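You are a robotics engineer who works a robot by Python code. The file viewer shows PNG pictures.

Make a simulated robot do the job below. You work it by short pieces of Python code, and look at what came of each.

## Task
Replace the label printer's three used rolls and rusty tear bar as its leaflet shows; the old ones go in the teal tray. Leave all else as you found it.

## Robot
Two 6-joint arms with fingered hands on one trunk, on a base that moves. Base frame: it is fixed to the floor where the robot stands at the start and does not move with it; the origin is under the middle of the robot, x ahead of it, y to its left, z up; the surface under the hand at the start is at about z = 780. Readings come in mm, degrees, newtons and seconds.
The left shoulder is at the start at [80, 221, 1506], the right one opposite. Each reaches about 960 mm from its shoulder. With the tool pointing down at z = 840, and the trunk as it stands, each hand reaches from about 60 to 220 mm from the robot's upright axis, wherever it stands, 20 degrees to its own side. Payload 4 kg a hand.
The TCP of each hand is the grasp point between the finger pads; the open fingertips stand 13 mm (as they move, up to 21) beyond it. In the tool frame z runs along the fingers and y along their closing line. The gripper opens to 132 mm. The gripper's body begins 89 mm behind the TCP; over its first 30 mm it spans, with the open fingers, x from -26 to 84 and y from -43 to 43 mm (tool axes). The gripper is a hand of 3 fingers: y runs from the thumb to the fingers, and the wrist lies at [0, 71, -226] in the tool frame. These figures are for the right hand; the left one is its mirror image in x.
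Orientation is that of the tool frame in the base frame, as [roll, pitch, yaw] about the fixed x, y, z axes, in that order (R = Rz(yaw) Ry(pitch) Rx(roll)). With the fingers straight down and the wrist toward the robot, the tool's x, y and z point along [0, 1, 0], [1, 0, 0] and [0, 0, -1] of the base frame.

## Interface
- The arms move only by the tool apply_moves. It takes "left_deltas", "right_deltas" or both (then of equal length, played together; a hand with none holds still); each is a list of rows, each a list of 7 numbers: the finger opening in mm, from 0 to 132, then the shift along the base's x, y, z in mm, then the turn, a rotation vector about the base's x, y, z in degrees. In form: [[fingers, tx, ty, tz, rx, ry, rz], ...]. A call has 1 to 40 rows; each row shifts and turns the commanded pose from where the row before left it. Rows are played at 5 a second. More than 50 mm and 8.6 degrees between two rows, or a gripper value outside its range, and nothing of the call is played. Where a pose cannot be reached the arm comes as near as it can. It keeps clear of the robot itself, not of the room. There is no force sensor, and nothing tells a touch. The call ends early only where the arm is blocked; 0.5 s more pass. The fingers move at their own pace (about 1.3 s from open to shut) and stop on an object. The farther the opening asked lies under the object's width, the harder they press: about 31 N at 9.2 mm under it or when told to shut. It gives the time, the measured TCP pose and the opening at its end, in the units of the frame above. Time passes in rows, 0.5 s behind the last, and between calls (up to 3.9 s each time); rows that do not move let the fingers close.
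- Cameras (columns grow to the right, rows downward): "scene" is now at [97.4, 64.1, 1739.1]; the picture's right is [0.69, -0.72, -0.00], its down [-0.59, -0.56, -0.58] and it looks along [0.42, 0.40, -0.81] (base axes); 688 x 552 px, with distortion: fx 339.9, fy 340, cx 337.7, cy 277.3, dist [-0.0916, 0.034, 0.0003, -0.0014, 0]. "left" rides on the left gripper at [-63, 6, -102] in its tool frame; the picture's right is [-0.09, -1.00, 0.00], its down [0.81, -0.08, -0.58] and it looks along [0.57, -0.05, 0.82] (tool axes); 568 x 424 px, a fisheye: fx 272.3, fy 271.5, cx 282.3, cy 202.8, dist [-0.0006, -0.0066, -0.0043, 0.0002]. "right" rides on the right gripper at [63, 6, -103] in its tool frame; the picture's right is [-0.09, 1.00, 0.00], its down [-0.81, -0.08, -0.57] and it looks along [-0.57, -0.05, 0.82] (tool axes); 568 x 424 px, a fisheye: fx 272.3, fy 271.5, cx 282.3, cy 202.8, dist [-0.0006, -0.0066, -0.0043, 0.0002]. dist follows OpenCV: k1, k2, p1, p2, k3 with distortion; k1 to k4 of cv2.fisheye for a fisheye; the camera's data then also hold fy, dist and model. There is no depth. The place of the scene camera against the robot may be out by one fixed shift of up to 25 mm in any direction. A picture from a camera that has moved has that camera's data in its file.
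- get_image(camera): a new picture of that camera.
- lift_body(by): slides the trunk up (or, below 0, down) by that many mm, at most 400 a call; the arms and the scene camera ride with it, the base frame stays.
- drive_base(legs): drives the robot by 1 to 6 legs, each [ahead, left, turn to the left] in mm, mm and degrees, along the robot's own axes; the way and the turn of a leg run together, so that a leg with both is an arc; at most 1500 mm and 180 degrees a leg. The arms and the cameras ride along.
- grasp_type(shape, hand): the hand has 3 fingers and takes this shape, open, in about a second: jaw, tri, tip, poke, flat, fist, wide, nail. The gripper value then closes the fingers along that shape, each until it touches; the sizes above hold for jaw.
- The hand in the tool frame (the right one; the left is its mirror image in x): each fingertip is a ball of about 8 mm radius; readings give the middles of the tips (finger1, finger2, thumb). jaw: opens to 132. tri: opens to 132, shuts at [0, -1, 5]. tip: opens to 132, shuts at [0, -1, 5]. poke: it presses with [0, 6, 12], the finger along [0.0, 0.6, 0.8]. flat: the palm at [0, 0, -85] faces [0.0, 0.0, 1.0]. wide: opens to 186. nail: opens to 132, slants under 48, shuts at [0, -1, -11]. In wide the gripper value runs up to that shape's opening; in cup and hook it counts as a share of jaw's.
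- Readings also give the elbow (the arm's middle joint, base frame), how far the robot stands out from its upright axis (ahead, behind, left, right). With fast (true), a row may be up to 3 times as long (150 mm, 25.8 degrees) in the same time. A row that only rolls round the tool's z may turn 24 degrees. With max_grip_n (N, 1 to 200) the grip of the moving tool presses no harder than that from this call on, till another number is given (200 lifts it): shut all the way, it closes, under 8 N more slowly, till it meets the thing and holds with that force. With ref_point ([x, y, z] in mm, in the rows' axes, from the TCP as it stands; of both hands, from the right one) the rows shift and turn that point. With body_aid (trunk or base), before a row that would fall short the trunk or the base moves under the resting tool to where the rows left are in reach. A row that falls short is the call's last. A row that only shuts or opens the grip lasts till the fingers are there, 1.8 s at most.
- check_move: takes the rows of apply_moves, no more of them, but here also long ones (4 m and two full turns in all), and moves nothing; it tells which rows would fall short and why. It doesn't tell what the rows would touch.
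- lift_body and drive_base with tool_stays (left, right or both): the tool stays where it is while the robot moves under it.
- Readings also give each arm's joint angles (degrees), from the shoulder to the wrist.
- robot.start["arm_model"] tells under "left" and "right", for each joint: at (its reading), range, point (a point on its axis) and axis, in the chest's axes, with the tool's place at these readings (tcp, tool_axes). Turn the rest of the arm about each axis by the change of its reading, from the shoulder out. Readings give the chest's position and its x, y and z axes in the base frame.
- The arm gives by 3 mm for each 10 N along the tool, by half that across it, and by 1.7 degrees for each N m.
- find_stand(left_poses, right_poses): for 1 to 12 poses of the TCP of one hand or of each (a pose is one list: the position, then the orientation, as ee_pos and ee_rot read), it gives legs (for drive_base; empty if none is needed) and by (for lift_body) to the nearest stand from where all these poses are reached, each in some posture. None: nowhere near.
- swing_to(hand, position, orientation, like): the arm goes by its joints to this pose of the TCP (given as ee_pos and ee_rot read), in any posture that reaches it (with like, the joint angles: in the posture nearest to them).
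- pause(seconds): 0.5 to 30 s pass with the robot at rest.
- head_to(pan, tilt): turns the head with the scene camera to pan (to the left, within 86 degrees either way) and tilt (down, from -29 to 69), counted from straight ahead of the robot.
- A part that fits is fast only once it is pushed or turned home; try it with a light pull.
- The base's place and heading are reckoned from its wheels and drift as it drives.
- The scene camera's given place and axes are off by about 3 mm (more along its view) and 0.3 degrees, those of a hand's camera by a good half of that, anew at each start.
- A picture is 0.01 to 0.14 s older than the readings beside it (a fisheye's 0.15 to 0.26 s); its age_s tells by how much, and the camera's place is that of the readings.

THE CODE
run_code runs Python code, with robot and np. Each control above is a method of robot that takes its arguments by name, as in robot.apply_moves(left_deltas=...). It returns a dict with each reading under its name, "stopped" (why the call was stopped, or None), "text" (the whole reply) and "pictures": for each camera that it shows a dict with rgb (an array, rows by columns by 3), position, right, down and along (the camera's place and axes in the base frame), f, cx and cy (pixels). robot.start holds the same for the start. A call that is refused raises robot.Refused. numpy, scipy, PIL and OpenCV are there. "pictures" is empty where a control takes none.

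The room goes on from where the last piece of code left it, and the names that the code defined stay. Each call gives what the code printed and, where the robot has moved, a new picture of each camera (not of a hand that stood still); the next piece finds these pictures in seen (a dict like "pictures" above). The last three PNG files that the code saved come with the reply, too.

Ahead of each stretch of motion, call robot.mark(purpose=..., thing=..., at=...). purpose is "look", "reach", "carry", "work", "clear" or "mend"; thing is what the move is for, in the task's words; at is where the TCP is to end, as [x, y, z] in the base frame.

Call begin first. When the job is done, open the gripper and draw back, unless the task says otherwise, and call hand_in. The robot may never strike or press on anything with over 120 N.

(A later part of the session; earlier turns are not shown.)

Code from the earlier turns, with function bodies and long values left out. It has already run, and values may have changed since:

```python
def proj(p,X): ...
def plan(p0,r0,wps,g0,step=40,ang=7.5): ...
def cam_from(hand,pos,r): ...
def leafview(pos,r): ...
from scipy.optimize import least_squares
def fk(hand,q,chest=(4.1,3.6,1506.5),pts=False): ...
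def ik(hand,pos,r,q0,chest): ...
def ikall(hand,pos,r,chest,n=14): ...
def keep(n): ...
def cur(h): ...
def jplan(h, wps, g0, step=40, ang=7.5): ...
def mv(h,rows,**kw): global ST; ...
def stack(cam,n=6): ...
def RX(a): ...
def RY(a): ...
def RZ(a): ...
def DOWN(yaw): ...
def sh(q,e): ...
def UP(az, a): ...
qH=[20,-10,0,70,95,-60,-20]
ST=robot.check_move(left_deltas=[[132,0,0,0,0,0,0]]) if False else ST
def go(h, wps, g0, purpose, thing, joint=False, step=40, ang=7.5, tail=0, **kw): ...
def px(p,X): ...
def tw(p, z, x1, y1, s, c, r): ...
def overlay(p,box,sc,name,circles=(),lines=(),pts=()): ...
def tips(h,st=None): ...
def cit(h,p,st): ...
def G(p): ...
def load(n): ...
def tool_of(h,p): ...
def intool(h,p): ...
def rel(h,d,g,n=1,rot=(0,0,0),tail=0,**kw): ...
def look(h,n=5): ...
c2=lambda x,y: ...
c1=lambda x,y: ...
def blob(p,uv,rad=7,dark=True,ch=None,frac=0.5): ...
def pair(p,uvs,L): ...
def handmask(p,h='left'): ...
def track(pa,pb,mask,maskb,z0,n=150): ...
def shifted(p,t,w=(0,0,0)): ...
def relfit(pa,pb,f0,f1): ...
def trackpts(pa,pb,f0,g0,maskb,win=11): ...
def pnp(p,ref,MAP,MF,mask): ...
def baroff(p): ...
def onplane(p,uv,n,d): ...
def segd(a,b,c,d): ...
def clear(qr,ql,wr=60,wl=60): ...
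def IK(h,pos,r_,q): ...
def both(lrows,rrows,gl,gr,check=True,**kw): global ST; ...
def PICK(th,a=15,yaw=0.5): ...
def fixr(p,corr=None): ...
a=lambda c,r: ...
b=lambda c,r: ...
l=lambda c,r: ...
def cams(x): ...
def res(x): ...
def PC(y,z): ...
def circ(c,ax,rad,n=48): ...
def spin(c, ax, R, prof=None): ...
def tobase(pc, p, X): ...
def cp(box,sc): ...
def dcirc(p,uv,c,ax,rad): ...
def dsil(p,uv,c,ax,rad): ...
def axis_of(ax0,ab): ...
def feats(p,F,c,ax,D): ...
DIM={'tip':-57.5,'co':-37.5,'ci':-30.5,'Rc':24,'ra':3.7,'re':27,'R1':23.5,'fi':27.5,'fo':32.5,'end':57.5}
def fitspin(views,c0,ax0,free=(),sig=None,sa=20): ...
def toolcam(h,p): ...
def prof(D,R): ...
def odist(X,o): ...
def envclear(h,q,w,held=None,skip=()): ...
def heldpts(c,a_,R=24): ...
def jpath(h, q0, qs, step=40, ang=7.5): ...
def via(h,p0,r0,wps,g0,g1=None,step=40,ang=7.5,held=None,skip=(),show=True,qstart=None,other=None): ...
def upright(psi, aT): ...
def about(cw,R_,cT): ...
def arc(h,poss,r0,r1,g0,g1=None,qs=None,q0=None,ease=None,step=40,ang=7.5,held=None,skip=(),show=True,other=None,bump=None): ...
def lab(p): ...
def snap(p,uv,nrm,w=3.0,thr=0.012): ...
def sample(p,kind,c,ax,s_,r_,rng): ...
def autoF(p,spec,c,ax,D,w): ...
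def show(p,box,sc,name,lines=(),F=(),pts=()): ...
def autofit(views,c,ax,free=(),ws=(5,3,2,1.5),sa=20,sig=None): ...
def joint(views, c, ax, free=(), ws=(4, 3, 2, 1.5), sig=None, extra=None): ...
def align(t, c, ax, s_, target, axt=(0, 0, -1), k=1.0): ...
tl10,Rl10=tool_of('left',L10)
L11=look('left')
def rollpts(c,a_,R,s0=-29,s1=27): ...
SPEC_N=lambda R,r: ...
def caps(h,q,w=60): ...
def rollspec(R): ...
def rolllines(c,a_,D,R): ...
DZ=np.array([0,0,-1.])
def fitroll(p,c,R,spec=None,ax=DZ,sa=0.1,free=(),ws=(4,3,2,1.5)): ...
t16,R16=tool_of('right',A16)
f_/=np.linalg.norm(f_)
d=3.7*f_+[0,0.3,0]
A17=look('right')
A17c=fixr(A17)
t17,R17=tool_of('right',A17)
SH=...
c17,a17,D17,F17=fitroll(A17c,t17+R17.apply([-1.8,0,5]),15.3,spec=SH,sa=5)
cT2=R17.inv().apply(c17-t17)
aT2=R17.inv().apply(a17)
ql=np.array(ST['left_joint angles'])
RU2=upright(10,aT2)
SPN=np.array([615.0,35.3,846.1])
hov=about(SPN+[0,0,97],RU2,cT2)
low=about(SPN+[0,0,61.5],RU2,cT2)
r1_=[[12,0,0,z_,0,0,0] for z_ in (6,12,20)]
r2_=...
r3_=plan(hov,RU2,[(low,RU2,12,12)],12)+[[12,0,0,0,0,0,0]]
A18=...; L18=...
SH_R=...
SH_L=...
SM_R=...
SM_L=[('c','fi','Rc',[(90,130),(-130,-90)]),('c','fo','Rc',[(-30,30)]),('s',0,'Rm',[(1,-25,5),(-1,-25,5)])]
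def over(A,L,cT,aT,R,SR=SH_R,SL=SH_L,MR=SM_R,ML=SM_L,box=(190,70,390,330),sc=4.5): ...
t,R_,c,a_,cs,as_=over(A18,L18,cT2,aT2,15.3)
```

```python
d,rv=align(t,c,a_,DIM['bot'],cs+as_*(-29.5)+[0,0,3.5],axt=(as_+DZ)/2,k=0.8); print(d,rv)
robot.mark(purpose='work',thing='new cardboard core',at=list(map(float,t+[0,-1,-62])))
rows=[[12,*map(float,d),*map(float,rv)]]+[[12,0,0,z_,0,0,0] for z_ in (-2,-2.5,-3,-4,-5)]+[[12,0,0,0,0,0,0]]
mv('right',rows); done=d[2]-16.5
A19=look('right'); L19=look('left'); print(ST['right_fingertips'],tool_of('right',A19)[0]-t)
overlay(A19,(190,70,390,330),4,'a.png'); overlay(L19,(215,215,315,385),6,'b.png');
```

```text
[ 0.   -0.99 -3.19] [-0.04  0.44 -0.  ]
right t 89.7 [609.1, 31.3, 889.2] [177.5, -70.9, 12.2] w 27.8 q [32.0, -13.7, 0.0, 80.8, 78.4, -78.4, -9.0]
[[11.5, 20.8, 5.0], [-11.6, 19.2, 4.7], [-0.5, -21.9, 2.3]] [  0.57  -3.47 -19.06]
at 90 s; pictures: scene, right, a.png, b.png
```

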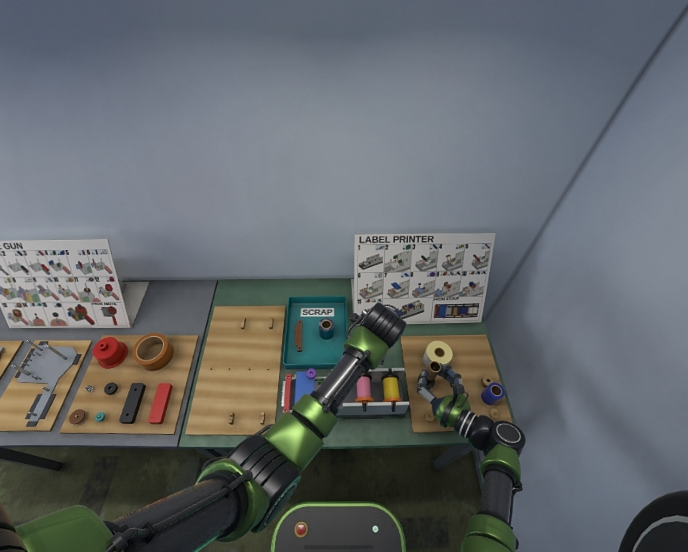

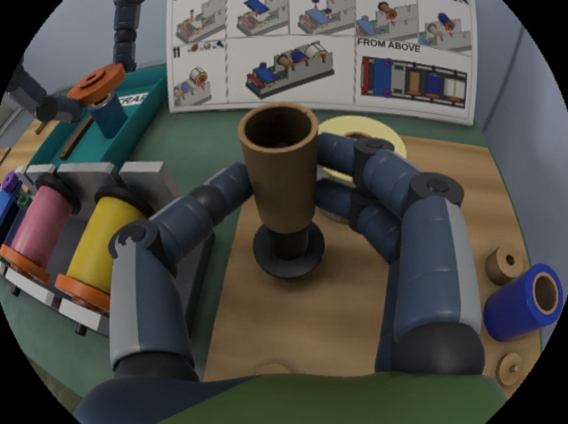

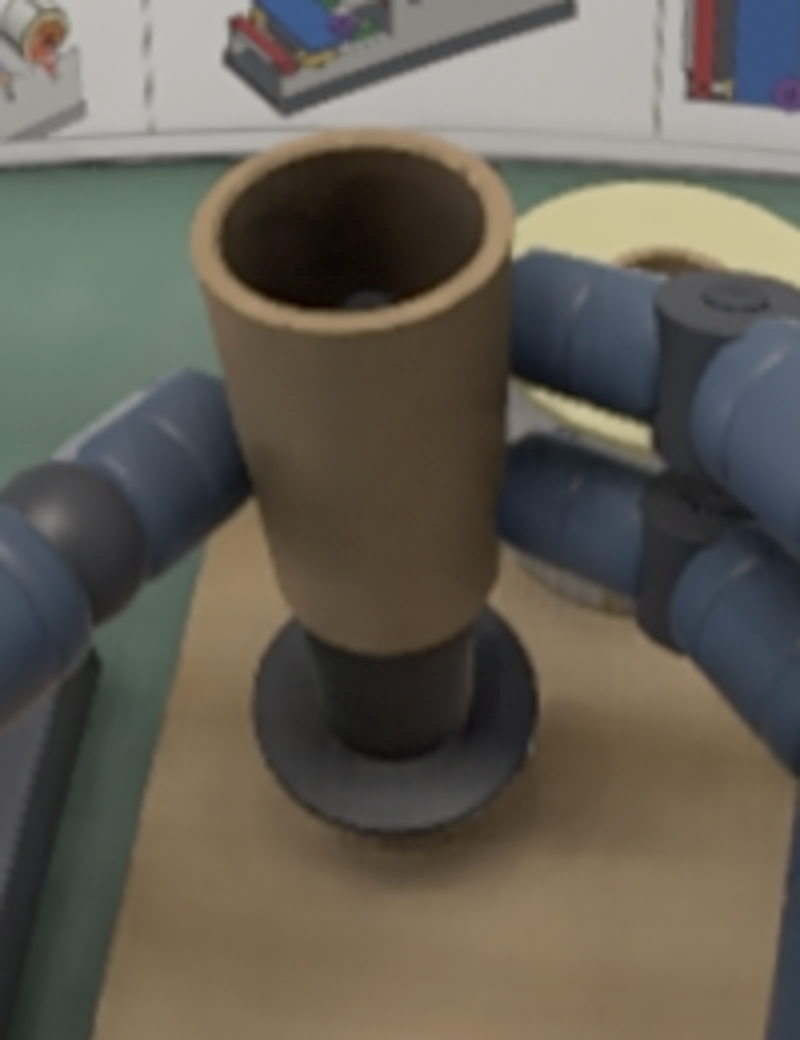

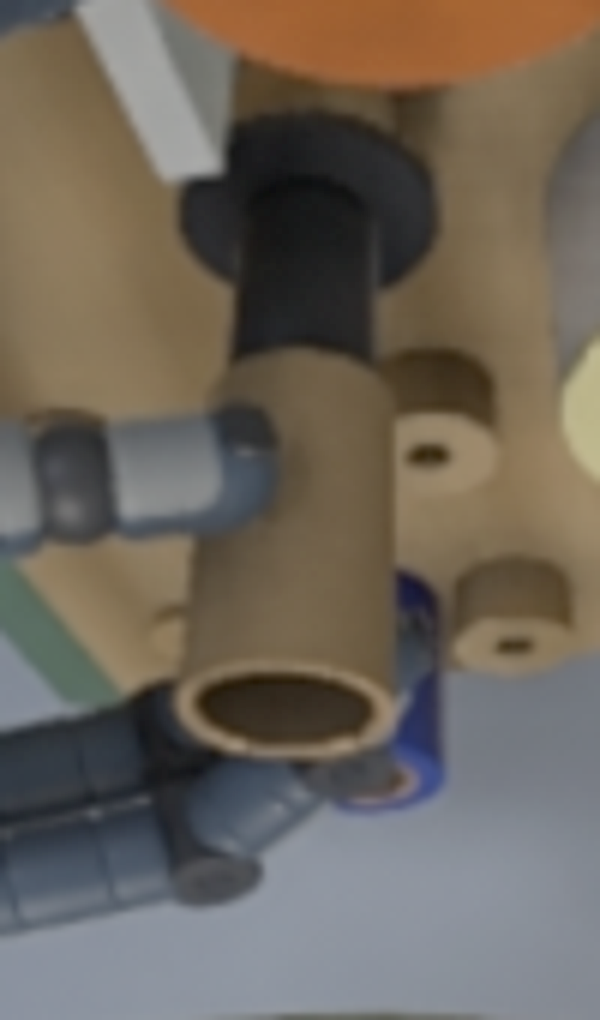

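```python
robot.mark(purpose='work',thing='new cardboard core',at=[609.5,33,847])
rows=[[12,0,0.8,-5,0,0,0]]+[[12,0,0,z_,0,0,0] for z_ in (-8,-9,-9,-7,-4)]+[[12,0,0,0,0,0,0]]
mv('right',rows)
A20=look('right'); L20=look('left'); print(ST['right_fingertips'])
A20c=fixr(A20); t20,R20=tool_of('right',A20)
c20,a20,D20,F20=fitroll(A20c,t20+R20.apply(cT2),15.3,spec=SH_R[:3],sa=3); 
SP_B=[('c','tip','ra',[(100,260)]),('s',0,'ra',[(1,-56,-38),(-1,-56,-38)]),('c','fi','Rc',[(85,100),(-100,-85)]),('c','fo','Rc',[(-65,65)])]
cs,as_,Ds,Fm=autofit([(A20c,SP_B)],c20,DZ,sa=1); print(c20,np.degrees(a20[:2]),cs,np.degrees(as_[:2]),R20.inv().apply(c20-t20))
show(A20c,(190,30,390,290),4.5,'a.png',rolllines(c20,a20,D20,15.3)+[circ(cs+as_*s_,as_,r_) for s_,r_ in ((26.8,24),(31.6,24),(-58.8,3.7))],F20+Fm[0]); overlay(L20,(215,215,315,385),6,'b.png');
```

```text
right t 91.4 [609.1, 32.9, 847.1] [177.5, -70.9, 12.2] w 27.8 q [31.7, -9.9, 0.0, 69.3, 80.2, -76.7, -16.8]
[[11.5, 20.8, 5.0], [-11.6, 19.2, 4.7], [-0.5, -21.9, 2.3]]
rms px 0.42479614486517364 sd [0.25 0.08 0.14 0.22 0.13] {}
rms px 0.5524842811815489 sd [0.56 0.15 0.54 0.8  0.3 ] {}
[612.25  35.09 845.72] [-0.62 -0.19] [613.96  35.74 847.17] [1.42 0.11] [-0.49  0.17  3.4 ]
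at 91 s; pictures: scene, right, a.png, b.png
```

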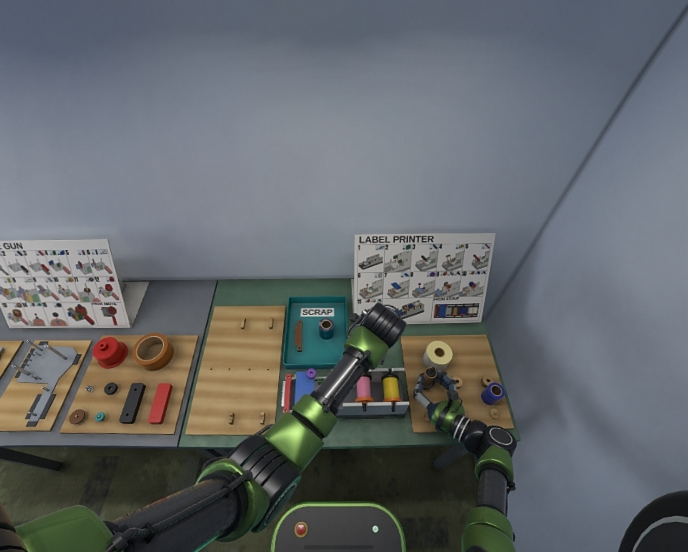

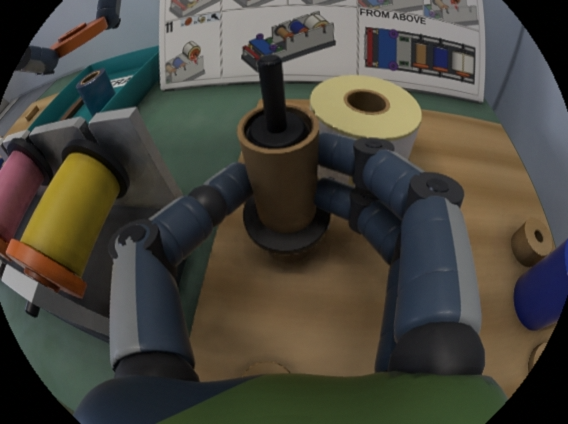

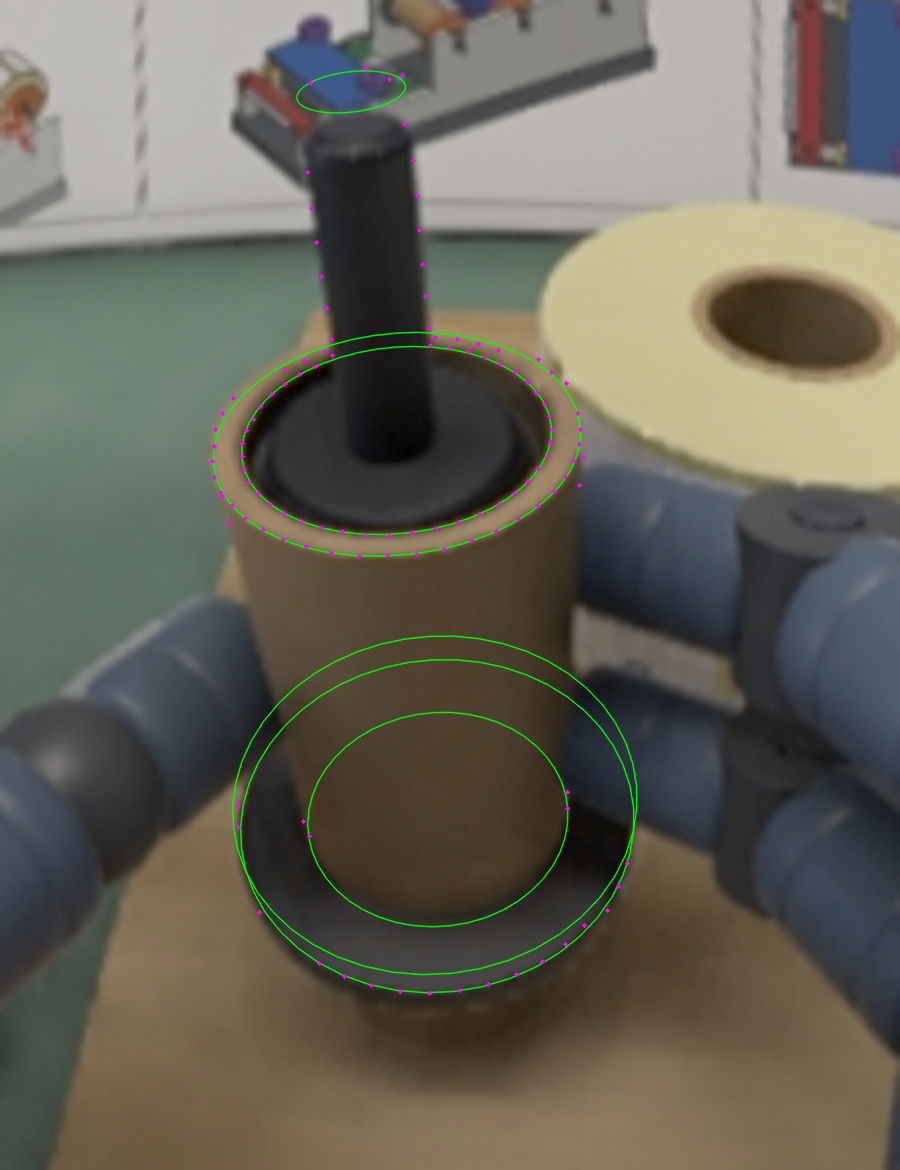

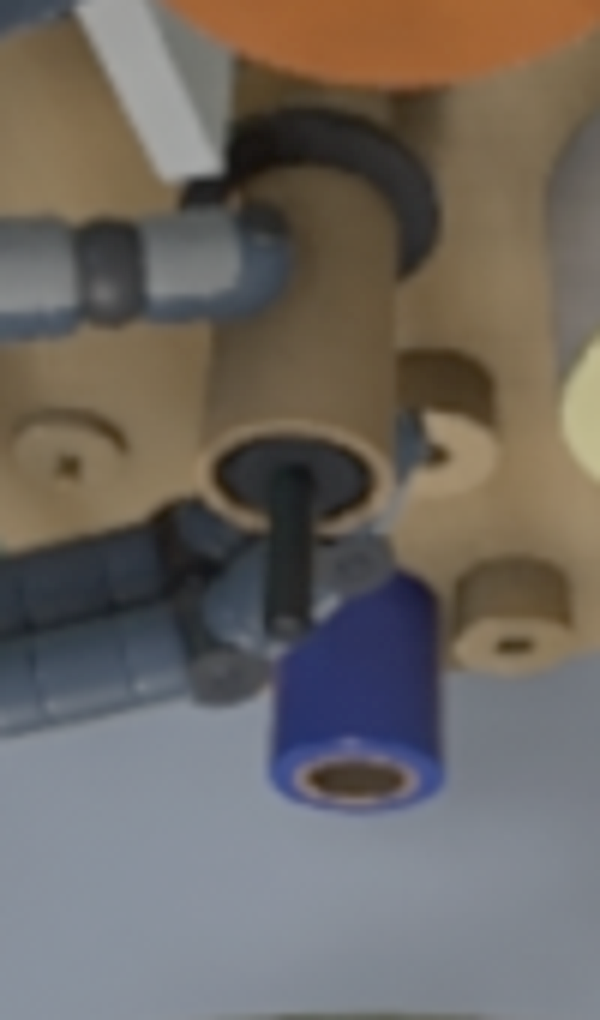

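```python
pl,rl=cur('left'); qr=np.array(ST['right_joint angles'])
tl11,Rl11=tool_of('left',L11); print(tl10,tl11)
hv=np.array([614.0,34.3,921.0])
lr,QL=arc('left',[pl,[635,90,936],hv+[2,6,6],hv],rl,Rl11,30,show=False,step=26,other=qr)
robot.mark(purpose='carry',thing='orange collar',at=list(hv))
both(lr+[[30,0,0,0,0,0,0]],[[12,0,0,-0.8,0,0,0]],30,12)
A21=look('right'); L21=look('left')
overlay(A21,(130,0,400,200),5,'a.png'); overlay(L21,(190,70,370,250),6,'b.png');
```

```text
[613.74  32.24 885.87] [613.94  33.93 895.58]
left 6 rows; ik err 0.0 env (16, 'tha', 'spindle') arms (23, 'cam', 'f2m') j6 56 j7 162
left t 93.8 [617.5, 33.1, 921.8] [-180.0, -0.3, -125.6] w 40.9 q [-49.7, 28.8, 0.0, 59.5, -11.6, -49.4, -161.2]
right t 93.8 [609.2, 33.3, 847.1] [177.3, -70.9, 12.6] w 27.8 q [31.6, -9.8, 0.0, 69.1, 80.2, -76.5, -16.8]
at 94 s; pictures: scene, left, a.png, b.png
```

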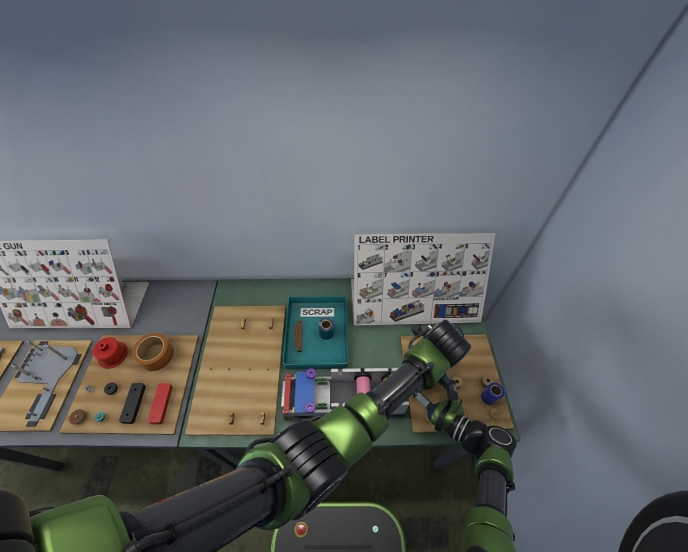

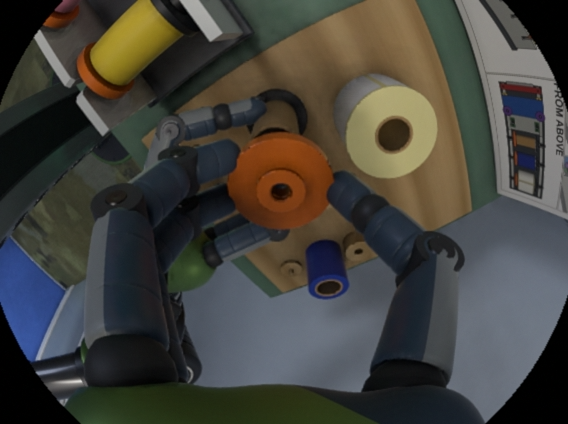

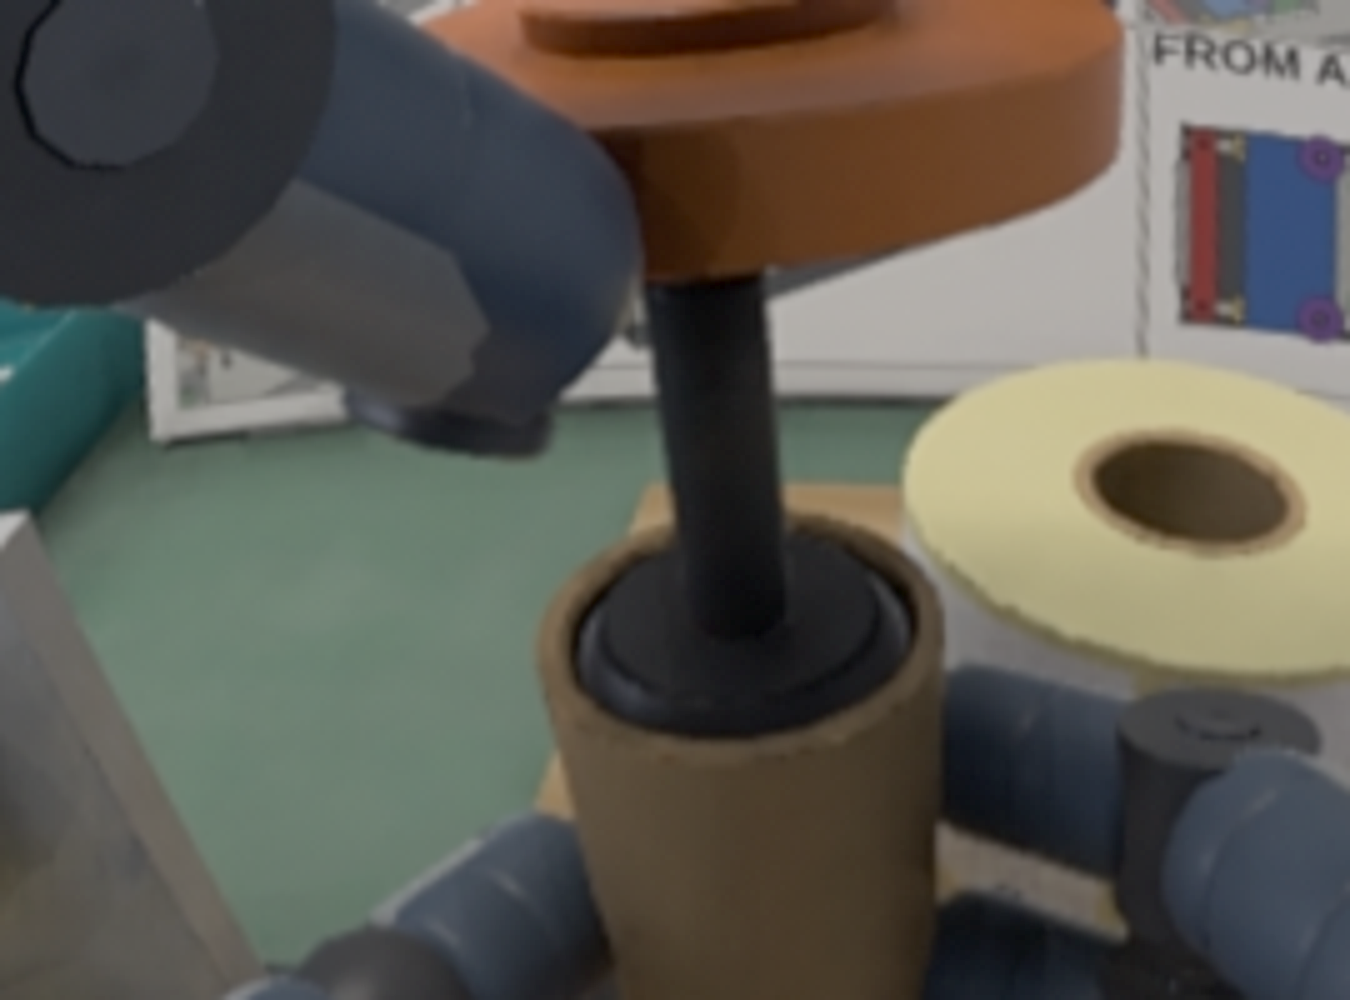

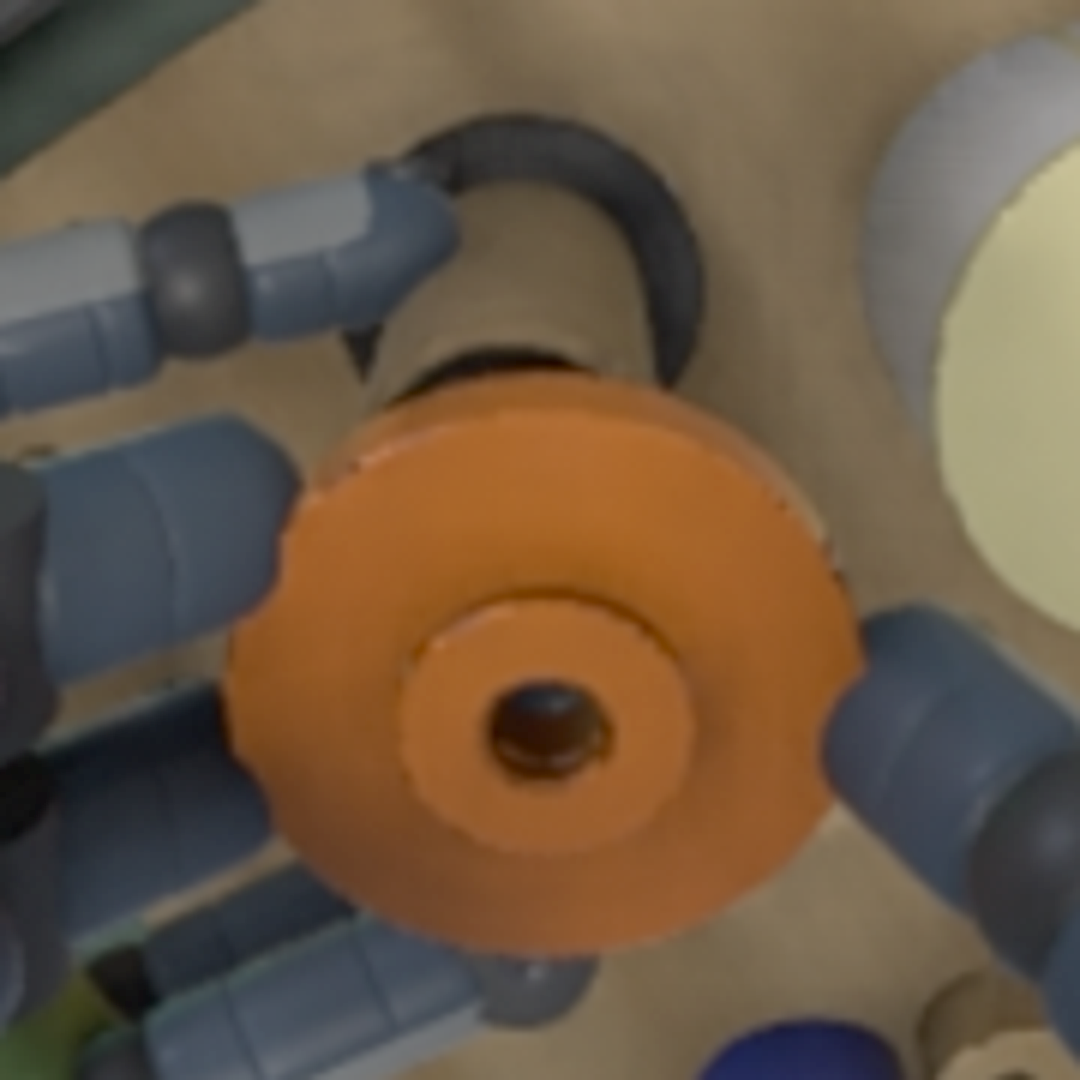

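```python
def multi(ps0,objs,ws=(5,3,2,1.5),free=(),sig=1.0,camsig=(2.5,.15),sa=3):
    # objs: list of (c,ax,[spec per view]); first camera fixed
    no=len(objs); nv=len(ps0)-1; nf=len(free); x=np.zeros(5*no+6*nv+nf)
    for p in ps0: lab(p)
    def un(x):
        O=[(np.array(o[0],float)+x[5*i:5*i+3],axis_of(o[1],x[5*i+3:5*i+5])) for i,o in enumerate(objs)]; k=5*no
        ps=[ps0[0]]+[shifted(ps0[i+1],x[k+6*i:k+6*i+3],x[k+6*i+3:k+6*i+6]) for i in range(nv)]
        D=dict(DIM); D.update({n:DIM[n]+v for n,v in zip(free,x[k+6*nv:])}); return O,ps,D
    pri=np.r_[np.tile([10,10,10,sa,sa],no),np.tile([camsig[0]]*3+[camsig[1]]*3,nv),np.ones(nf)*sig]
    for w in ws:
        O,ps,D=un(x); Fs=[[autoF(p,sp,c,ax,D,w) if sp else [] for p,sp in zip(ps,o[2])] for (c,ax),o in zip(O,objs)]
        def res(x):
            O,ps,D=un(x); return np.concatenate([feats(p,F,c,ax,D)/0.4 for (c,ax),FF in zip(O,Fs) for p,F in zip(ps,FF) if F]+[x/pri])
        o_=least_squares(res,x,loss='soft_l1'); x=o_.x
    O,ps,D=un(x); print('rms',[[round(float(np.sqrt(np.mean(feats(p,F,c,ax,D)**2))),2) for p,F in zip(ps,FF) if F] for (c,ax),FF in zip(O,Fs)],'cam',x[5*no:5*no+6*nv],{n:round(float(D[n]),2) for n in free})
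    return O,ps,Fs,D
DIM.update({'mt':-30.5,'Rmt':10.2,'rh':4.6})
CL_L=[('c','co','Rc',[(115,160),(-160,-115),(160,200)]),('c','ci','Rc',[(-50,50)]),('c','ho','rh',[(-180,170)])]
CL_R=[('c','co','Rc',[(-5,70),(-70,-5)]),('c','ci','Rc',[(-5,70),(-70,-5)])]
A21c=fixr(A21); t21,R21=tool_of('right',A21); tl21,Rl21=tool_of('left',L21)
cC,aC,_,Fc=autofit([(L21,CL_L)],tl21+Rl21.apply([1.2,1,4.5+34.4]),DZ,sa=1,ws=(4,3,2,1.5),free=('rh','ho')); print('collar in tool',Rl21.inv().apply(cC+aC*-34.4-tl21),np.degrees(aC[:2]))
SB_R=[('s',0,'ra',[(1,-52,-38),(-1,-52,-38)]),('c','fo','Rc',[(-65,65)]),('c','mt','Rmt',[(-80,80)])]
cS,aS,_,Fs_=autofit([(A21c,SB_R)],[613.5,35.5,845],DZ,sa=0.5,free=('Rmt',),ws=(4,3,2,1.5)); print(cS,np.degrees(aS[:2]))
def collines(c,a_): return [circ(c+a_*s_,a_,r_) for s_,r_ in ((-38.1,24),(-30.6,24),(-40.6,11),(-40.6,4.6),(-30.6,4.6))]
def spinlines(c,a_): return [circ(c+a_*s_,a_,r_) for s_,r_ in ((26.8,24),(31.6,24),(-58.8,3.7),(-30.5,10.2))]
off=np.array([2.5,2.5,0])
show(A21c,(130,0,400,270),4.5,'a.png',collines(cC+off,aC)+spinlines(cS,aS),Fs_[0]); show(L21,(190,70,370,250),6,'b.png',collines(cC,aC)+spinlines(cS-off,aS),Fc[0]);
```

```text
rms px 0.307162818171927 sd [0.33 0.52 0.39 0.4  0.64] {'rh': np.float64(4.5), 'ho': np.float64(-40.91)}
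collar in tool [1.12 0.87 4.4 ] [-1.05  0.42]
rms px 0.42663429599529457 sd [0.53 0.14 0.76 0.49 0.25] {'Rmt': np.float64(12.17)}
[615.12  34.78 845.56] [-0.03 -1.34]
at 94 s; pictures: a.png, b.png
```

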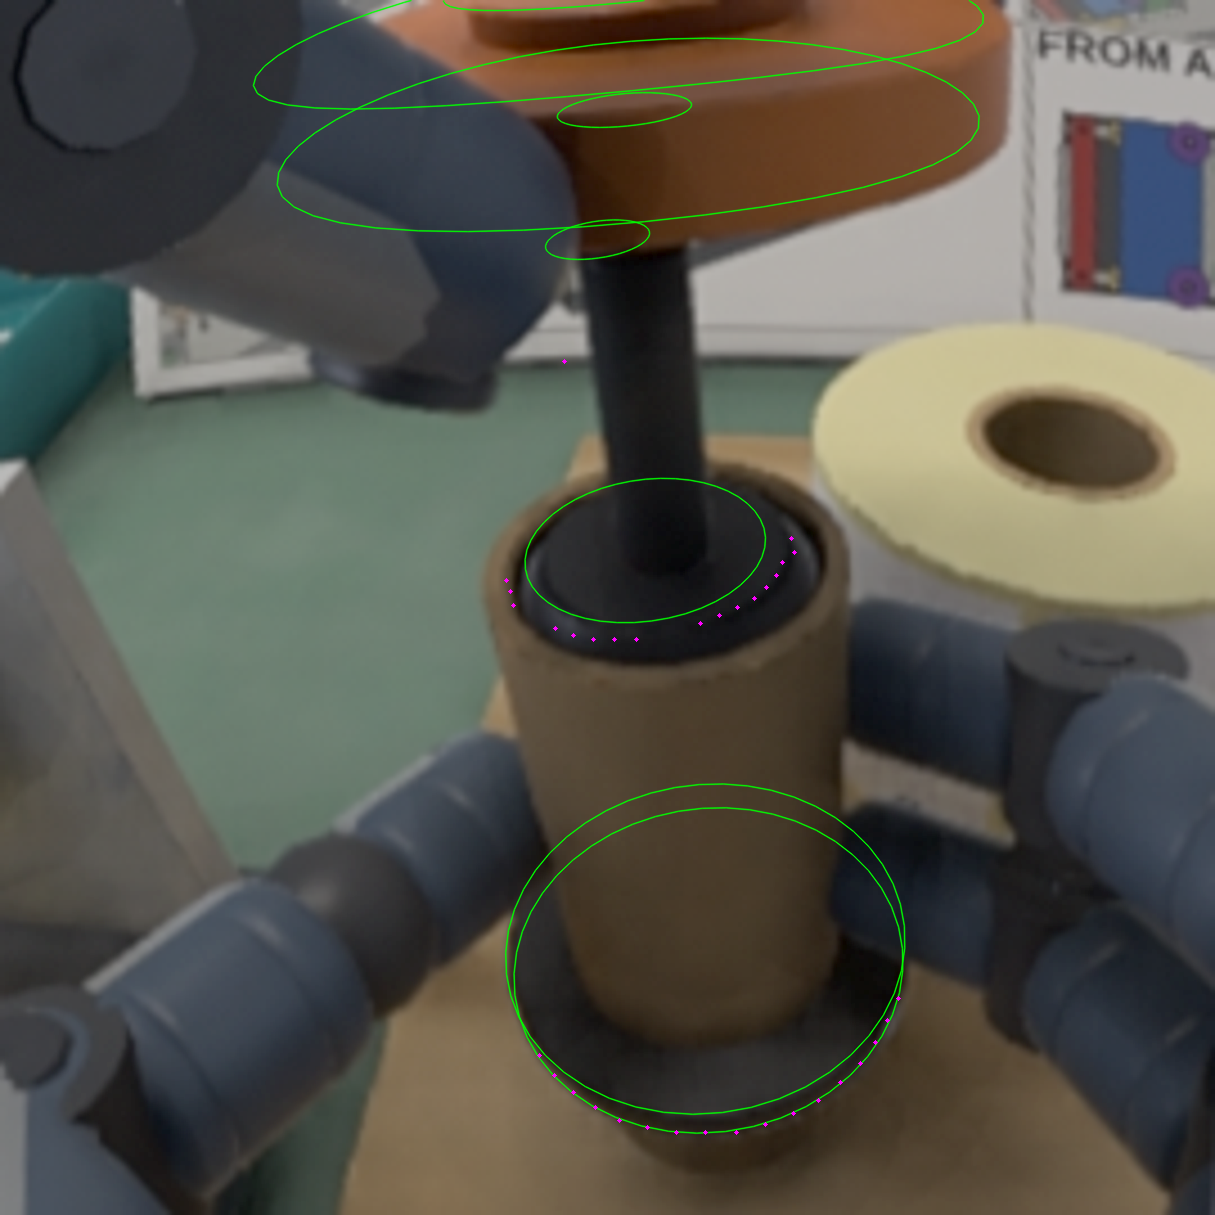

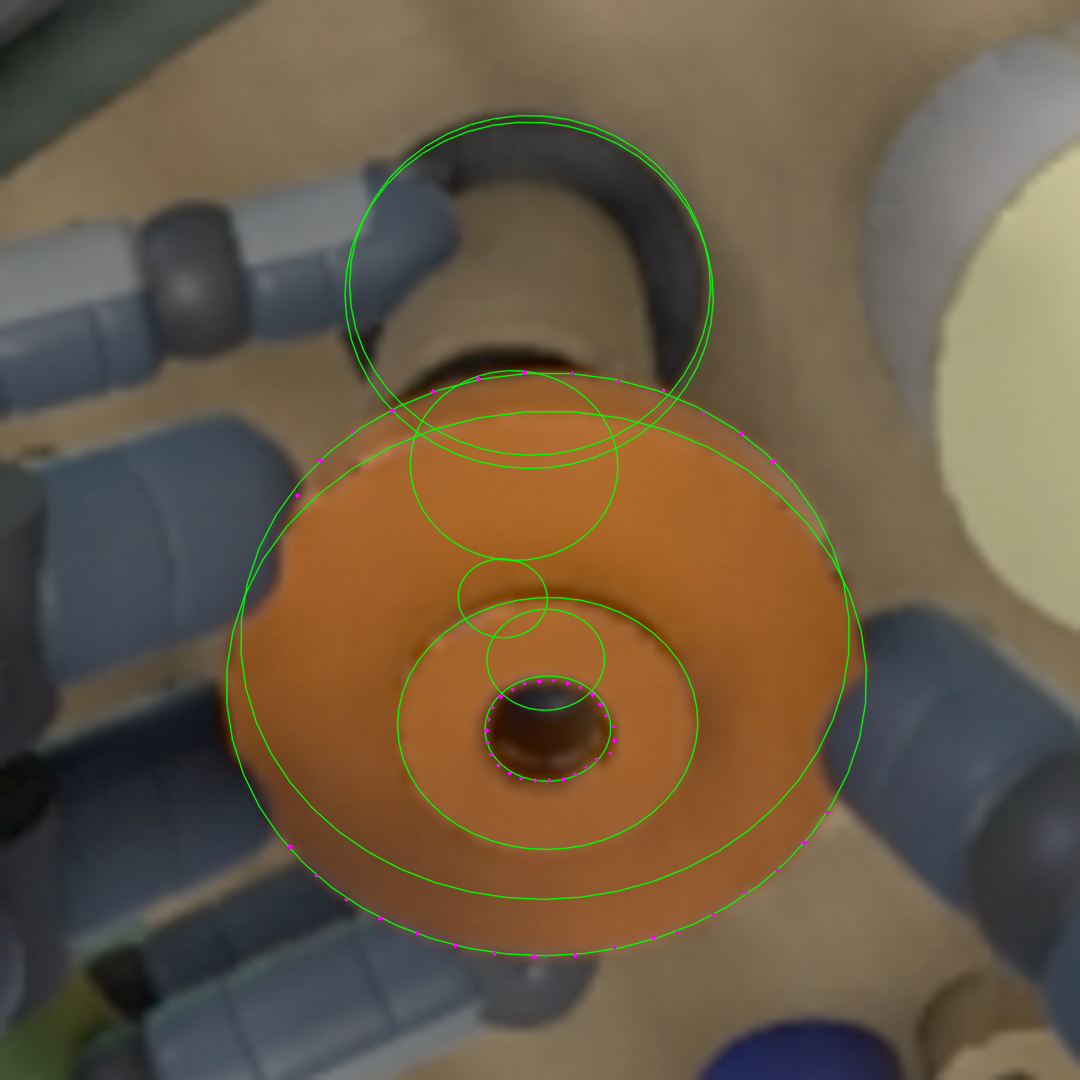

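```python
u=cp((130,0),4.5); DIM.update({'rh':4.5,'ho':-40.9,'Rn':15.3,'ct':-28.8})
Fm=[('s',0,'ra',u([(583,270),(600,400),(618,530),(688,260),(698,400),(706,530)])),('c','ct','Rn',u([(484,582),(850,560),(650,684),(560,665),(780,650)]))]+[f_ for f_ in Fs_[0] if f_[1]=='fo']
cS,aS,_=fitspin([(A21c,Fm)],cS,DZ,sa=0.7); print(cS,np.degrees(aS[:2]))
Fm=[('c','co','Rc',u([(600,112),(700,104),(800,91),(900,70),(980,40)])),('c','ci','Rc',u([(590,254),(700,241),(800,219),(900,192),(980,160)])),('s',0,'Rc',u([(1008,80)]))]
cC2,aC2,_=fitspin([(A21c,Fm)],cC+off,aC,sa=0.5); print(cC2,np.degrees(aC2[:2]),cC2-cC)
SB_R=[('s',0,'ra',[(1,-52,-40),(-1,-52,-40)]),('c','fo','Rc',[(-65,65)]),('c','ct','Rn',[(60,110),(-110,-60)])]
SB_L=[('c','fo','Rc',[(-15,60),(-60,-15)]),('c','ct','Rb',[(-30,30)])]
def side(p,c,ax,px_):  # sign of the arc angle that lies at the picture's right
    return np.sign(sample(p,'c',c,ax,0,20,[(60,61)])[0][0,0]-proj(p,c)[0,0])
sg=side(A21c,cC2,aC2,0); print(sg,side(L21,cS,aS,0))
rg=lambda a,b,sg: (a,b) if sg>0 else (-b,-a)
CL_R=[('c','co','Rc',[rg(0,75,sg)]),('c','ci','Rc',[rg(0,75,sg)]),('s',0,'Rc',[(sg,-36.5,-32)])]
SB_L=[('c','fo','Rc',[rg(-15,60,side(L21,cS,aS,0))]),('c','fi','Rc',[rg(85,105,side(L21,cS,aS,0))]),('c','ct','Rb',[(-30,30)])]
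O,psx,Fx,Dx=multi([A21c,shifted(L21,cC2-cC)],[(cC2,aC2,[CL_R,CL_L]),(cS,aS,[SB_R,SB_L])],ws=(4,3,2,1.5),free=('ct',))
(cC3,aC3),(cS3,aS3)=O
print('hole bottom',cC3+aC3*-30.6,np.degrees(aC3[:2]),'tip',cS3+aS3*-58.8,np.degrees(aS3[:2]))
Ls=collines(cC3,aC3)+spinlines(cS3,aS3)
show(psx[0],(130,0,400,270),4.5,'a.png',Ls,Fx[0][0]+Fx[1][0]); show(psx[1],(190,70,370,250),6,'b.png',Ls,Fx[0][1]+Fx[1][1]);
```

```text
rms px 0.303124390218791 sd [0.38 0.12 0.6  0.31 0.16] {}
[614.56  33.88 846.52] [0.36 0.52]
rms px 0.5778511967262848 sd [1.11 0.74 0.98 1.31 1.15] {}
[615.04  32.1  883.73] [ 1.16 -0.73] [0.12 0.54 0.83]
-1.0 1.0
rms [[0.36, 0.33], [0.46, 0.19]] cam [-1.02  2.1  -1.7  -0.98 -0.41 -0.  ] {'ct': -21.65}
hole bottom [615.38  32.15 913.44] [-0.42 -0.61] tip [612.39  33.   913.26] [0.26 0.45]
at 94 s; pictures: a.png, b.png
```

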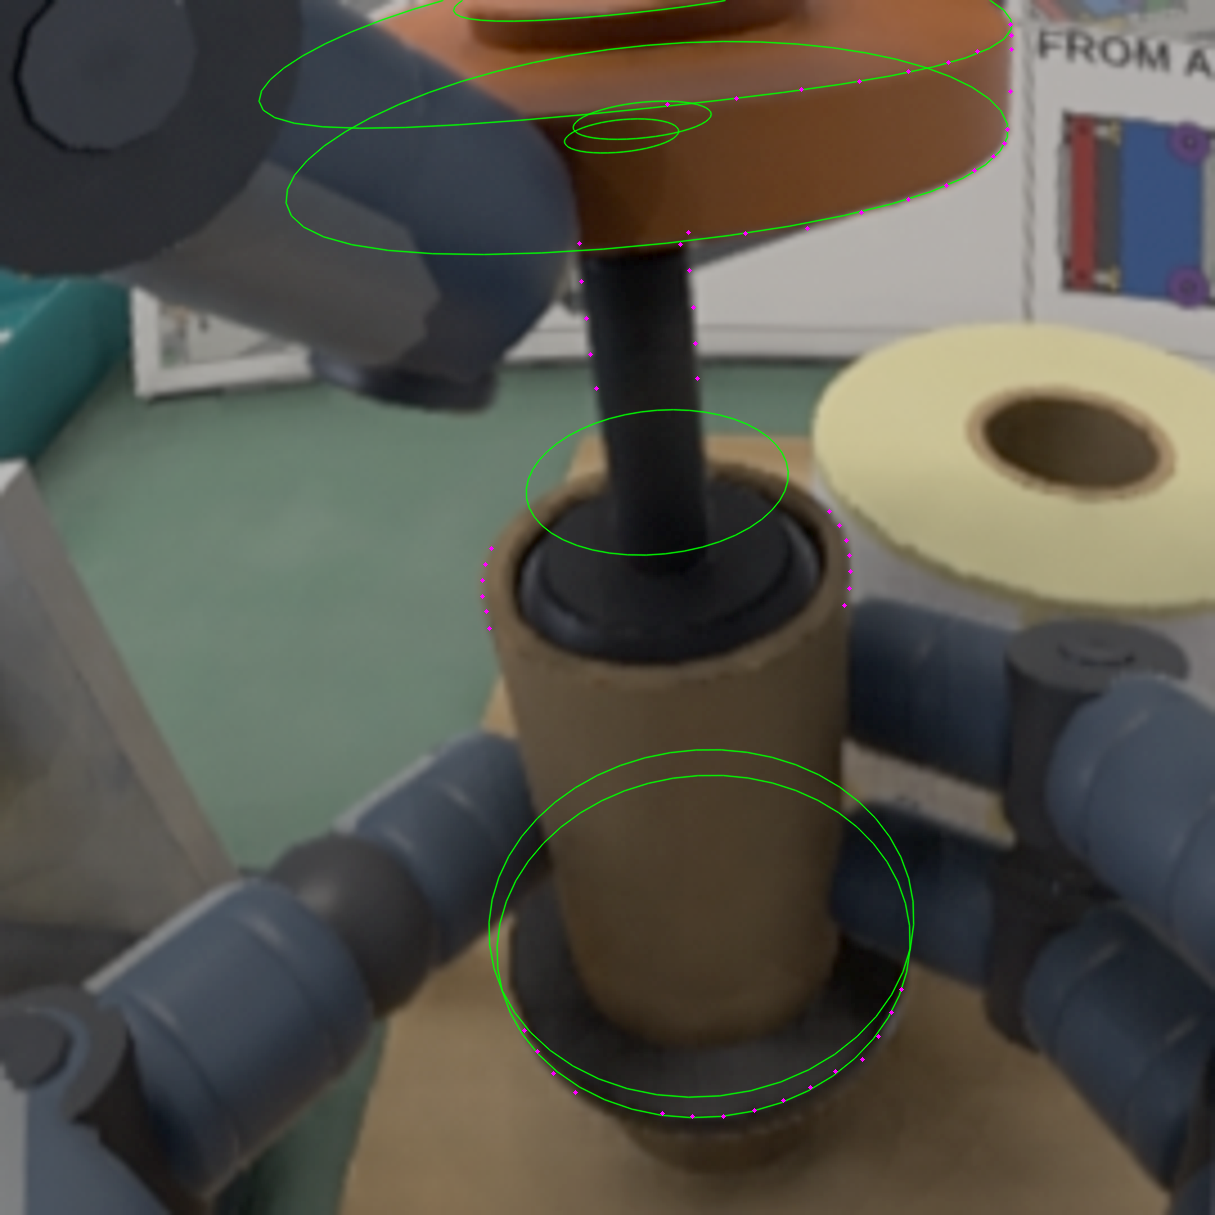

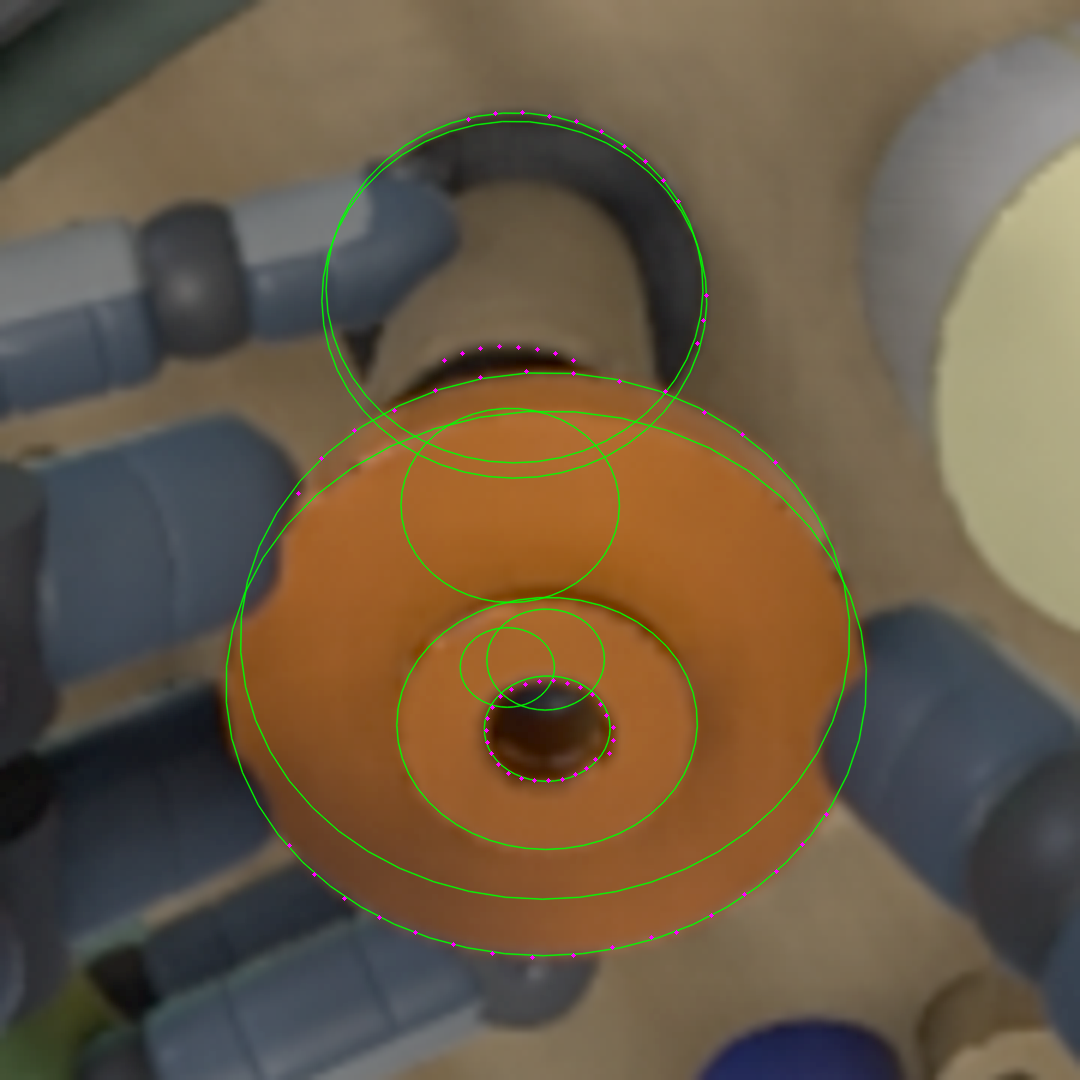

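```python
def multi(ps0,objs,ws=(5,3,2,1.5),free=(),sig=1.0,camsig=(2.5,.25),sa=1.5,sp=5,manual=None):
    no=len(objs); nv=len(ps0)-1; nf=len(free); x=np.zeros(5*no+6*nv+nf)
    for p in ps0: lab(p)
    def un(x):
        O=[(np.array(o[0],float)+x[5*i:5*i+3],axis_of(o[1],x[5*i+3:5*i+5])) for i,o in enumerate(objs)]; k=5*no
        ps=[ps0[0]]+[shifted(ps0[i+1],x[k+6*i:k+6*i+3],x[k+6*i+3:k+6*i+6]) for i in range(nv)]
        D=dict(DIM); D.update({n:DIM[n]+v for n,v in zip(free,x[k+6*nv:])}); return O,ps,D
    pri=np.r_[np.tile([sp,sp,sp,sa,sa],no),np.tile([camsig[0]]*3+[camsig[1]]*3,nv),np.ones(nf)*sig]
    for w in ws:
        O,ps,D=un(x); Fs=[[(autoF(p,s_,c,ax,D,w) if s_ else [])+((manual or {}).get((i,j),[])) for j,(p,s_) in enumerate(zip(ps,o[2]))] for i,((c,ax),o) in enumerate(zip(O,objs))]
        def res(x):
            O,ps,D=un(x); r_=x/pri; return np.concatenate([feats(p,F,c,ax,D)/0.5 for (c,ax),FF in zip(O,Fs) for p,F in zip(ps,FF) if F]+[r_*np.sqrt(1+r_**2/4)])
        o_=least_squares(res,x,loss='soft_l1'); x=o_.x
    O,ps,D=un(x); print('rms',[[round(float(np.sqrt(np.mean(feats(p,F,c,ax,D)**2))),2) for p,F in zip(ps,FF) if F] for (c,ax),FF in zip(O,Fs)],'cam',x[5*no:5*no+6*nv],{n:round(float(D[n]),2) for n in free})
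    return O,ps,Fs,D
DIM['ct']=-29.0; v=cp((190,70),6)
man={(1,0):[('c','fo','Rc',u([(540,1056),(595,1108),(676,1133),(736,1133),(818,1101),(887,1020)])),('s',0,'Rc',u([(509,950)]))],(0,0):[('s',0,'Rh',u([(467,25),(806,10)]))],(1,1):[('c','fi','Rc',v([(343,335),(358,372)])),('s',0,'Rn',v([(368,385),(655,350),(645,280)]))]}
SB_R=[('s',0,'ra',[(1,-52,-40),(-1,-52,-40)]),('c','ct','Rn',[(60,110),(-110,-60)]),('c','ct','Rb',[(-100,100)])]
O,psx,Fx,Dx=multi([A21c,shifted(L21,[0.5,1.5,0])],[(cC2,DZ,[CL_R,CL_L]),(cS,DZ,[SB_R,SB_L])],ws=(3,2,1.5),manual=man,free=('Rh','ct'),sig=0.5)
(cC3,aC3),(cS3,aS3)=O
print('hole bottom',cC3+aC3*-30.6,np.degrees(aC3[:2]),'tip',cS3+aS3*-58.8,np.degrees(aS3[:2]))
Ls=collines(cC3,aC3)+spinlines(cS3,aS3)
show(psx[0],(130,0,400,270),4.5,'a.png',Ls,Fx[0][0]+Fx[1][0]); show(psx[1],(190,70,370,250),6,'b.png',Ls,Fx[0][1]+Fx[1][1]);
```

```text
rms [[0.46, 0.32], [0.75, 0.49]] cam [-1.08 -0.58  0.26 -0.11 -0.62  0.01] {'Rh': 10.86, 'ct': -28.07}
hole bottom [616.14  32.04 913.54] [-0.01  0.05] tip [612.87  33.35 906.47] [0.67 0.05]
at 94 s; pictures: a.png, b.png
```

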